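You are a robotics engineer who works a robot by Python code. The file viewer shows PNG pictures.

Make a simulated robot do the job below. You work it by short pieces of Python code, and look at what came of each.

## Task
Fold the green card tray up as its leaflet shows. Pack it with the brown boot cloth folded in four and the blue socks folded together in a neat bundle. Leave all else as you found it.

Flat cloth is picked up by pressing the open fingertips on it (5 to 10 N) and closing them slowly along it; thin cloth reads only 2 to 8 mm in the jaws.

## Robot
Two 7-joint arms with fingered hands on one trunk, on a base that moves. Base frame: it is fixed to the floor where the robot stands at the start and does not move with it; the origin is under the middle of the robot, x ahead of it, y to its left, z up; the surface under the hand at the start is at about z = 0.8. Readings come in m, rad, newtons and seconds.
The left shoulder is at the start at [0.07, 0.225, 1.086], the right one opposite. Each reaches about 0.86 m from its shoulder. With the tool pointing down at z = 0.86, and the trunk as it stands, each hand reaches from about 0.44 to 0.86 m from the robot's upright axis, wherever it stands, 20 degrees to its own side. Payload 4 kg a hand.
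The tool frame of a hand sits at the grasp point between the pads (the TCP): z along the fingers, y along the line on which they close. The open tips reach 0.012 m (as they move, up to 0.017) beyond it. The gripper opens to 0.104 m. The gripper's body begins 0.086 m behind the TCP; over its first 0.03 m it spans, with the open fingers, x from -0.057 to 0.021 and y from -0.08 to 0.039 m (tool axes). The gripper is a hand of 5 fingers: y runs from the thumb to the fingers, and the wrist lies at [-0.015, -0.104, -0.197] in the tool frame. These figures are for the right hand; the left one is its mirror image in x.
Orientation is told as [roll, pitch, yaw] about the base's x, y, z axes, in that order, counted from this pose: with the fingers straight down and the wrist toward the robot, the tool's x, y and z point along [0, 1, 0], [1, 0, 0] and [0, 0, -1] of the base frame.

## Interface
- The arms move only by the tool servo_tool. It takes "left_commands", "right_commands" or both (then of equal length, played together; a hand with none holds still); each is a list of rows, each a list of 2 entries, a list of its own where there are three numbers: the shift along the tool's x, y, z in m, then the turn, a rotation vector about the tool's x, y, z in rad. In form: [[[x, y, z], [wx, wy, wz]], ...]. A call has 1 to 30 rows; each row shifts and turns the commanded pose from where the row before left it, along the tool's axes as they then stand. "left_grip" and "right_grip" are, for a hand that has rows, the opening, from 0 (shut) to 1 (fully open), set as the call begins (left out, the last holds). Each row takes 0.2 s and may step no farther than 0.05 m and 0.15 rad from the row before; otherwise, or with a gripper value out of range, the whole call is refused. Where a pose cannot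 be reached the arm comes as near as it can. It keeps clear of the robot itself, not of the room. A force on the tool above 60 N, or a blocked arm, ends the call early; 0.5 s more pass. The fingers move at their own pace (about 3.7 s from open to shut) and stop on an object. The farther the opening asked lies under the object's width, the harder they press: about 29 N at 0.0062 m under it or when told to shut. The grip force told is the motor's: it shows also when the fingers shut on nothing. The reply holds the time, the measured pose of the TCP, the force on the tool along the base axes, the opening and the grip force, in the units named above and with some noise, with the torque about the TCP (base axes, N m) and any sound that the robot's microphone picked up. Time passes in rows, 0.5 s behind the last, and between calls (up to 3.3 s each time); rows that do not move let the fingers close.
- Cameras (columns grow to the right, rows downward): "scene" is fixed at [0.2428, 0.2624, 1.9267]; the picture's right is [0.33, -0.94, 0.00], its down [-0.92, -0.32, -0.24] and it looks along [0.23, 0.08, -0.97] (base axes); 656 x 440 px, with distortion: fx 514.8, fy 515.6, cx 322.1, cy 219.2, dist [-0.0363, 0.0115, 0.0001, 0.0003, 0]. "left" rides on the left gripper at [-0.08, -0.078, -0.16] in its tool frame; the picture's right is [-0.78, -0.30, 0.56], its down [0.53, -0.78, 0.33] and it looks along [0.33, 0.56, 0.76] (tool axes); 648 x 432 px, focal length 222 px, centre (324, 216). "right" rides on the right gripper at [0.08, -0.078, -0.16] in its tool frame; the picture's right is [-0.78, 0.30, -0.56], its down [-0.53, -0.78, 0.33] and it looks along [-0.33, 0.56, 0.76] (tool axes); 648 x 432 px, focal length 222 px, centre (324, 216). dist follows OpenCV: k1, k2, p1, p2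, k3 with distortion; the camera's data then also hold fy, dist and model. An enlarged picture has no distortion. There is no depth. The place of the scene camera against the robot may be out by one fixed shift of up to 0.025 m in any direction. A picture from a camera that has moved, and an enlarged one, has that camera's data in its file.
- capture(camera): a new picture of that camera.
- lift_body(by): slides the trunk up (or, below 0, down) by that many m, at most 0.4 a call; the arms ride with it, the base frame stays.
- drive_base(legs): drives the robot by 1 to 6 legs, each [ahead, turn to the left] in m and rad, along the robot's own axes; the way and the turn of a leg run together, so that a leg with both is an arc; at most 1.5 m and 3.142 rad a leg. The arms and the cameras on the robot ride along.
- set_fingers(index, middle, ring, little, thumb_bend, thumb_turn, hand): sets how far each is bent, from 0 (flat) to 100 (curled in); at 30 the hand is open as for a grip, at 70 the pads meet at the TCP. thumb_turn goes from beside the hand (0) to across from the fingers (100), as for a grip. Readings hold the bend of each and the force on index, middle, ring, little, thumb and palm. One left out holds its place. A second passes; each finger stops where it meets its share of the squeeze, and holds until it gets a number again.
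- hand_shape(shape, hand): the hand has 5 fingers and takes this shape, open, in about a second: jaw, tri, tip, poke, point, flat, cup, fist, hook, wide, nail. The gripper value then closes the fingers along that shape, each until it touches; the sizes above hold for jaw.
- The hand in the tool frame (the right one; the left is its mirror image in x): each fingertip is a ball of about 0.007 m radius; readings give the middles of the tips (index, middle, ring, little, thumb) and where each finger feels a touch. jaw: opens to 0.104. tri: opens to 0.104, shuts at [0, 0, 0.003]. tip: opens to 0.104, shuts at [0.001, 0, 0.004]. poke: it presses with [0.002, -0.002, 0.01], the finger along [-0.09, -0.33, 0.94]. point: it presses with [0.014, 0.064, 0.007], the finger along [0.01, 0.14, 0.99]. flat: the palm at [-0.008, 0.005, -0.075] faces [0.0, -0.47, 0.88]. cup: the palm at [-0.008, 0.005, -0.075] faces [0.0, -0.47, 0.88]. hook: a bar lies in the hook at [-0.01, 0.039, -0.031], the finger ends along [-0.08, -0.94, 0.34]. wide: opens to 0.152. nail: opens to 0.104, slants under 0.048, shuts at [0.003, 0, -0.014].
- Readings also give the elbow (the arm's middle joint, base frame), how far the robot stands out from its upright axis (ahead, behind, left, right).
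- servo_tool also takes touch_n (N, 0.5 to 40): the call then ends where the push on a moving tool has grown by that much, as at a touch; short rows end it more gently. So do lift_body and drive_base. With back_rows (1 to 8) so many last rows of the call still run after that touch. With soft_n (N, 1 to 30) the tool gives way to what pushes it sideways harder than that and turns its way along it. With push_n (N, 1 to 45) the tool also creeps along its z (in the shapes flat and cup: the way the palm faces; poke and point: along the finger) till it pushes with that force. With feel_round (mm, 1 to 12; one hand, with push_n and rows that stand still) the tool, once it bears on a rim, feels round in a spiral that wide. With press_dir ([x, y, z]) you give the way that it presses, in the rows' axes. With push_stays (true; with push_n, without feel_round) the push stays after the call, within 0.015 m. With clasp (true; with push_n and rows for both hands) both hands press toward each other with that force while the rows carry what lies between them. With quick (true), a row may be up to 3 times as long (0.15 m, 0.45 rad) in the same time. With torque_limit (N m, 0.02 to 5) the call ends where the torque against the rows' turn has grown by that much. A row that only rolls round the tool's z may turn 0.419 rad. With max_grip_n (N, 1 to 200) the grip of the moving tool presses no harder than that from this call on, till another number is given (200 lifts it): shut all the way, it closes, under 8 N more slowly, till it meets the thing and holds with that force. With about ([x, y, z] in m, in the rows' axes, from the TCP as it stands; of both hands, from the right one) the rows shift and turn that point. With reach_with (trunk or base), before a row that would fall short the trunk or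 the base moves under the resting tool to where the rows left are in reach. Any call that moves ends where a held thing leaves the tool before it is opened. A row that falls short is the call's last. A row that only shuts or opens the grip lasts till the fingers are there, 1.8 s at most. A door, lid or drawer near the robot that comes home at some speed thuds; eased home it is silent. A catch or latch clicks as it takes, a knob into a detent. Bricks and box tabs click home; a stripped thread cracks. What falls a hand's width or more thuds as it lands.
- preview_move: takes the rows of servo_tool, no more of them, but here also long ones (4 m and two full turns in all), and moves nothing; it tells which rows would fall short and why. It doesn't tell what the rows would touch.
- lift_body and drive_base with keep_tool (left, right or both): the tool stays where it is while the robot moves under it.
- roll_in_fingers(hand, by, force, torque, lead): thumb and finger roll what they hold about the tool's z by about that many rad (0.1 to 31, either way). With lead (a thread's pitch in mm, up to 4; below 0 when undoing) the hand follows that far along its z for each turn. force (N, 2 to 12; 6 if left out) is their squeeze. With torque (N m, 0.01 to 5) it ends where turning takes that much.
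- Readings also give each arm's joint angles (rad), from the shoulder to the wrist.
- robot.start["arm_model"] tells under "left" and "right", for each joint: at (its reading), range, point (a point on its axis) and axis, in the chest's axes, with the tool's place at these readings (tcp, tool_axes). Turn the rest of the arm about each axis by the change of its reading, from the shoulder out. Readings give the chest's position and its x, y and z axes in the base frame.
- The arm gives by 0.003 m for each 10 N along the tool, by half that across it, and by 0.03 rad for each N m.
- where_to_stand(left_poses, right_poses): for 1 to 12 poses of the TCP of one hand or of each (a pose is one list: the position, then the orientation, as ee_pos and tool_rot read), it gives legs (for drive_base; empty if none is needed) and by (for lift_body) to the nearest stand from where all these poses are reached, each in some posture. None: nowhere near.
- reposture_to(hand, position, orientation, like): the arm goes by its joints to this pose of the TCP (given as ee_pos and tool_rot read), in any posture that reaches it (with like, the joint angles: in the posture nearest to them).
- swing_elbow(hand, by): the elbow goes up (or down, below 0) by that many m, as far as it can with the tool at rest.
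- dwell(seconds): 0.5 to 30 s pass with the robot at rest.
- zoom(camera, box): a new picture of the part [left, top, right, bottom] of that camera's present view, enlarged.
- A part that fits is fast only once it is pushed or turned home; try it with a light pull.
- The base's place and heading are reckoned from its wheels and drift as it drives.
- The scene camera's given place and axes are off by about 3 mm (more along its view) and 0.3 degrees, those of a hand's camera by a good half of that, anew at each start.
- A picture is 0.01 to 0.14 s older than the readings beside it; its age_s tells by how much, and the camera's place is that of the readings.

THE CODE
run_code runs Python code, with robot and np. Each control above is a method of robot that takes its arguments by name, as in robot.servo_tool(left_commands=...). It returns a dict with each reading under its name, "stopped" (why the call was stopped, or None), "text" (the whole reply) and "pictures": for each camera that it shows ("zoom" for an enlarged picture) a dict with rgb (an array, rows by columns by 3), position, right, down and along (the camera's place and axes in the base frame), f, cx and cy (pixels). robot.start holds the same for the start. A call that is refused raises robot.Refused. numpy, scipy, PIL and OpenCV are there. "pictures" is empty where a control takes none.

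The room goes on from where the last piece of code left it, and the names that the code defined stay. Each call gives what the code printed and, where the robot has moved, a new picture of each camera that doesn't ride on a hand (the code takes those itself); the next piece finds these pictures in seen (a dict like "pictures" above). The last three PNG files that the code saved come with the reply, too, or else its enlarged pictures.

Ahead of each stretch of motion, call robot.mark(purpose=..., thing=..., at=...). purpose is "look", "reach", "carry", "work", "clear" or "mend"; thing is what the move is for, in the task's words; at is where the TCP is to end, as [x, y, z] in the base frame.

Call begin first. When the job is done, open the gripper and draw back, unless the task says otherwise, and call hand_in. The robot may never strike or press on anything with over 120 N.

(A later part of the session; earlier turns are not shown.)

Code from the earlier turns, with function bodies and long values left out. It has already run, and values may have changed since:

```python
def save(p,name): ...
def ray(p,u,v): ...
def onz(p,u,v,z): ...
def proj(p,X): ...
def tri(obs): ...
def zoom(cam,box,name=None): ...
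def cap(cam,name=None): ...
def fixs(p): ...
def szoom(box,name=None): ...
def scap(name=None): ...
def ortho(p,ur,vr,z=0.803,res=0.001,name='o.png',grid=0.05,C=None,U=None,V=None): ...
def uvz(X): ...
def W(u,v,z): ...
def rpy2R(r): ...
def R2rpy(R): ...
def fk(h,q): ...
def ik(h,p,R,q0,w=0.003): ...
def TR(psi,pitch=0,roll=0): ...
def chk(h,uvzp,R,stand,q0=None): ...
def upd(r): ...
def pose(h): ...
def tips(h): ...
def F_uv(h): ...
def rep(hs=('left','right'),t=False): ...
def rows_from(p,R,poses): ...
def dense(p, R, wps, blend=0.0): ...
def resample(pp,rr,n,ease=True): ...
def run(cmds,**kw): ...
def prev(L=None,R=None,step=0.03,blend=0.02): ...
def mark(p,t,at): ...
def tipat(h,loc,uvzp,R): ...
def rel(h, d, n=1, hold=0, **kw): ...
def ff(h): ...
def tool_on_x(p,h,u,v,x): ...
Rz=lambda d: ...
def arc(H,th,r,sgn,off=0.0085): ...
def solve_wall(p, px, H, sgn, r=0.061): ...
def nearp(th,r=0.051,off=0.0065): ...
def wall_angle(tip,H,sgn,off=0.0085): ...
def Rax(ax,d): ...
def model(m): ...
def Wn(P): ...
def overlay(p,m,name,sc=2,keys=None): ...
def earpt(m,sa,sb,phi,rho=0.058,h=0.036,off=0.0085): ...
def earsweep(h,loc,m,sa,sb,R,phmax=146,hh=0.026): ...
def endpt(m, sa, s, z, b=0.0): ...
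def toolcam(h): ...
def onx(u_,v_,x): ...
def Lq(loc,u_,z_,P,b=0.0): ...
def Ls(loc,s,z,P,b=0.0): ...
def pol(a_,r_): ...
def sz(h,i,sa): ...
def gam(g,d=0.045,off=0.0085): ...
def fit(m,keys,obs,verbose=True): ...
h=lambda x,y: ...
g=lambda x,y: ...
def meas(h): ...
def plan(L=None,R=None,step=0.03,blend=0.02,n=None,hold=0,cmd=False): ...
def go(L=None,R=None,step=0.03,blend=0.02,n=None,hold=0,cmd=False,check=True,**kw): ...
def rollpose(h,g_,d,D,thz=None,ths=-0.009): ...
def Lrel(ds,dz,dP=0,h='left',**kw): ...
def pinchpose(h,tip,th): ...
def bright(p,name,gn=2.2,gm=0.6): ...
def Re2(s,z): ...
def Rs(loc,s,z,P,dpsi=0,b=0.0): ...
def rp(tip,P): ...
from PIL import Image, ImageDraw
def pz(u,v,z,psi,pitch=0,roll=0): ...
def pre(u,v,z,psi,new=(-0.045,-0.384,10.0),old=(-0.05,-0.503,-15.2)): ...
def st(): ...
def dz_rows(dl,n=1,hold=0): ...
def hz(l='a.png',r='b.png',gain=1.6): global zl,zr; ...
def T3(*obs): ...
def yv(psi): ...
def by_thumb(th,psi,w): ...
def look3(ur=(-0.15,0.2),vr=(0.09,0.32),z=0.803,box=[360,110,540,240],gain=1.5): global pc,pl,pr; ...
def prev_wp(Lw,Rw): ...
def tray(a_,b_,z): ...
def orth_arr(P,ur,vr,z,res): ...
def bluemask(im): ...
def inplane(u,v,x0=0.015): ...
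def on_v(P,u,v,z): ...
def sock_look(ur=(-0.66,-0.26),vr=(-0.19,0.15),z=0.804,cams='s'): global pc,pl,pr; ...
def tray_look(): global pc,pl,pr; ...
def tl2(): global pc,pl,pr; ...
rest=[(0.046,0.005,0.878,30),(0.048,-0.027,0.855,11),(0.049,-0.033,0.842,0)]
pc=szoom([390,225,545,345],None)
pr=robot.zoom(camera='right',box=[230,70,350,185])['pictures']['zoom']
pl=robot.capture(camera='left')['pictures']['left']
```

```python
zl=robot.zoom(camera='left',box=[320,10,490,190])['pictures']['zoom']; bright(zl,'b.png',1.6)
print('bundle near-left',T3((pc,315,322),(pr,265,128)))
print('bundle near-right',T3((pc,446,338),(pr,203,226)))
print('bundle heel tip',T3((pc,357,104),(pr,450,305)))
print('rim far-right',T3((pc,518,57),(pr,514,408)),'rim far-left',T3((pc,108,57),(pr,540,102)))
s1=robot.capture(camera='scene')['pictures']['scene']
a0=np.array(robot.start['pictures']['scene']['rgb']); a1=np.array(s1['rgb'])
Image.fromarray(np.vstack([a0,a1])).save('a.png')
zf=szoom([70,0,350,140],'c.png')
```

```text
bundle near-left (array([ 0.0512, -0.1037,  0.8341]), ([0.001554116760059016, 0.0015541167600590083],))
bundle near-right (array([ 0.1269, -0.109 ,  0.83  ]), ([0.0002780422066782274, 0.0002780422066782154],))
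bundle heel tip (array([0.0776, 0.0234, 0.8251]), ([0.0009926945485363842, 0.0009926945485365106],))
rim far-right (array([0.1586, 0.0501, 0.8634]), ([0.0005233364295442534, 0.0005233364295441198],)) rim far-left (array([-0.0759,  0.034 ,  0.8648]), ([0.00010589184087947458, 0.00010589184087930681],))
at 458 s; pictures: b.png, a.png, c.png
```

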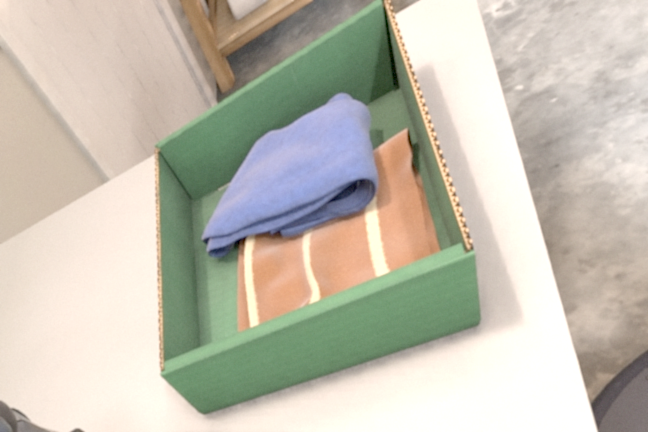

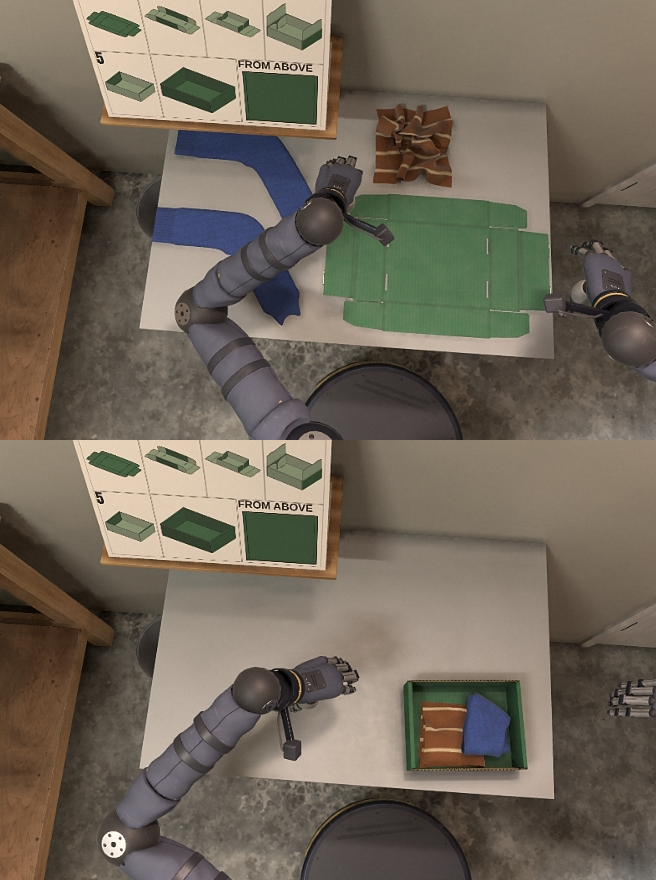

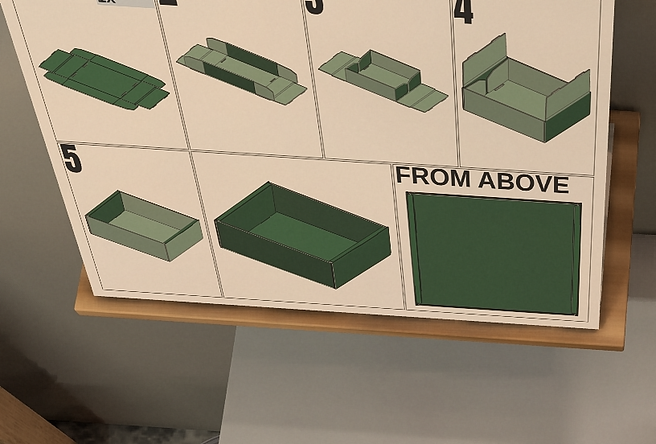

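Request:
hand_in()

```text
Handed in.
```

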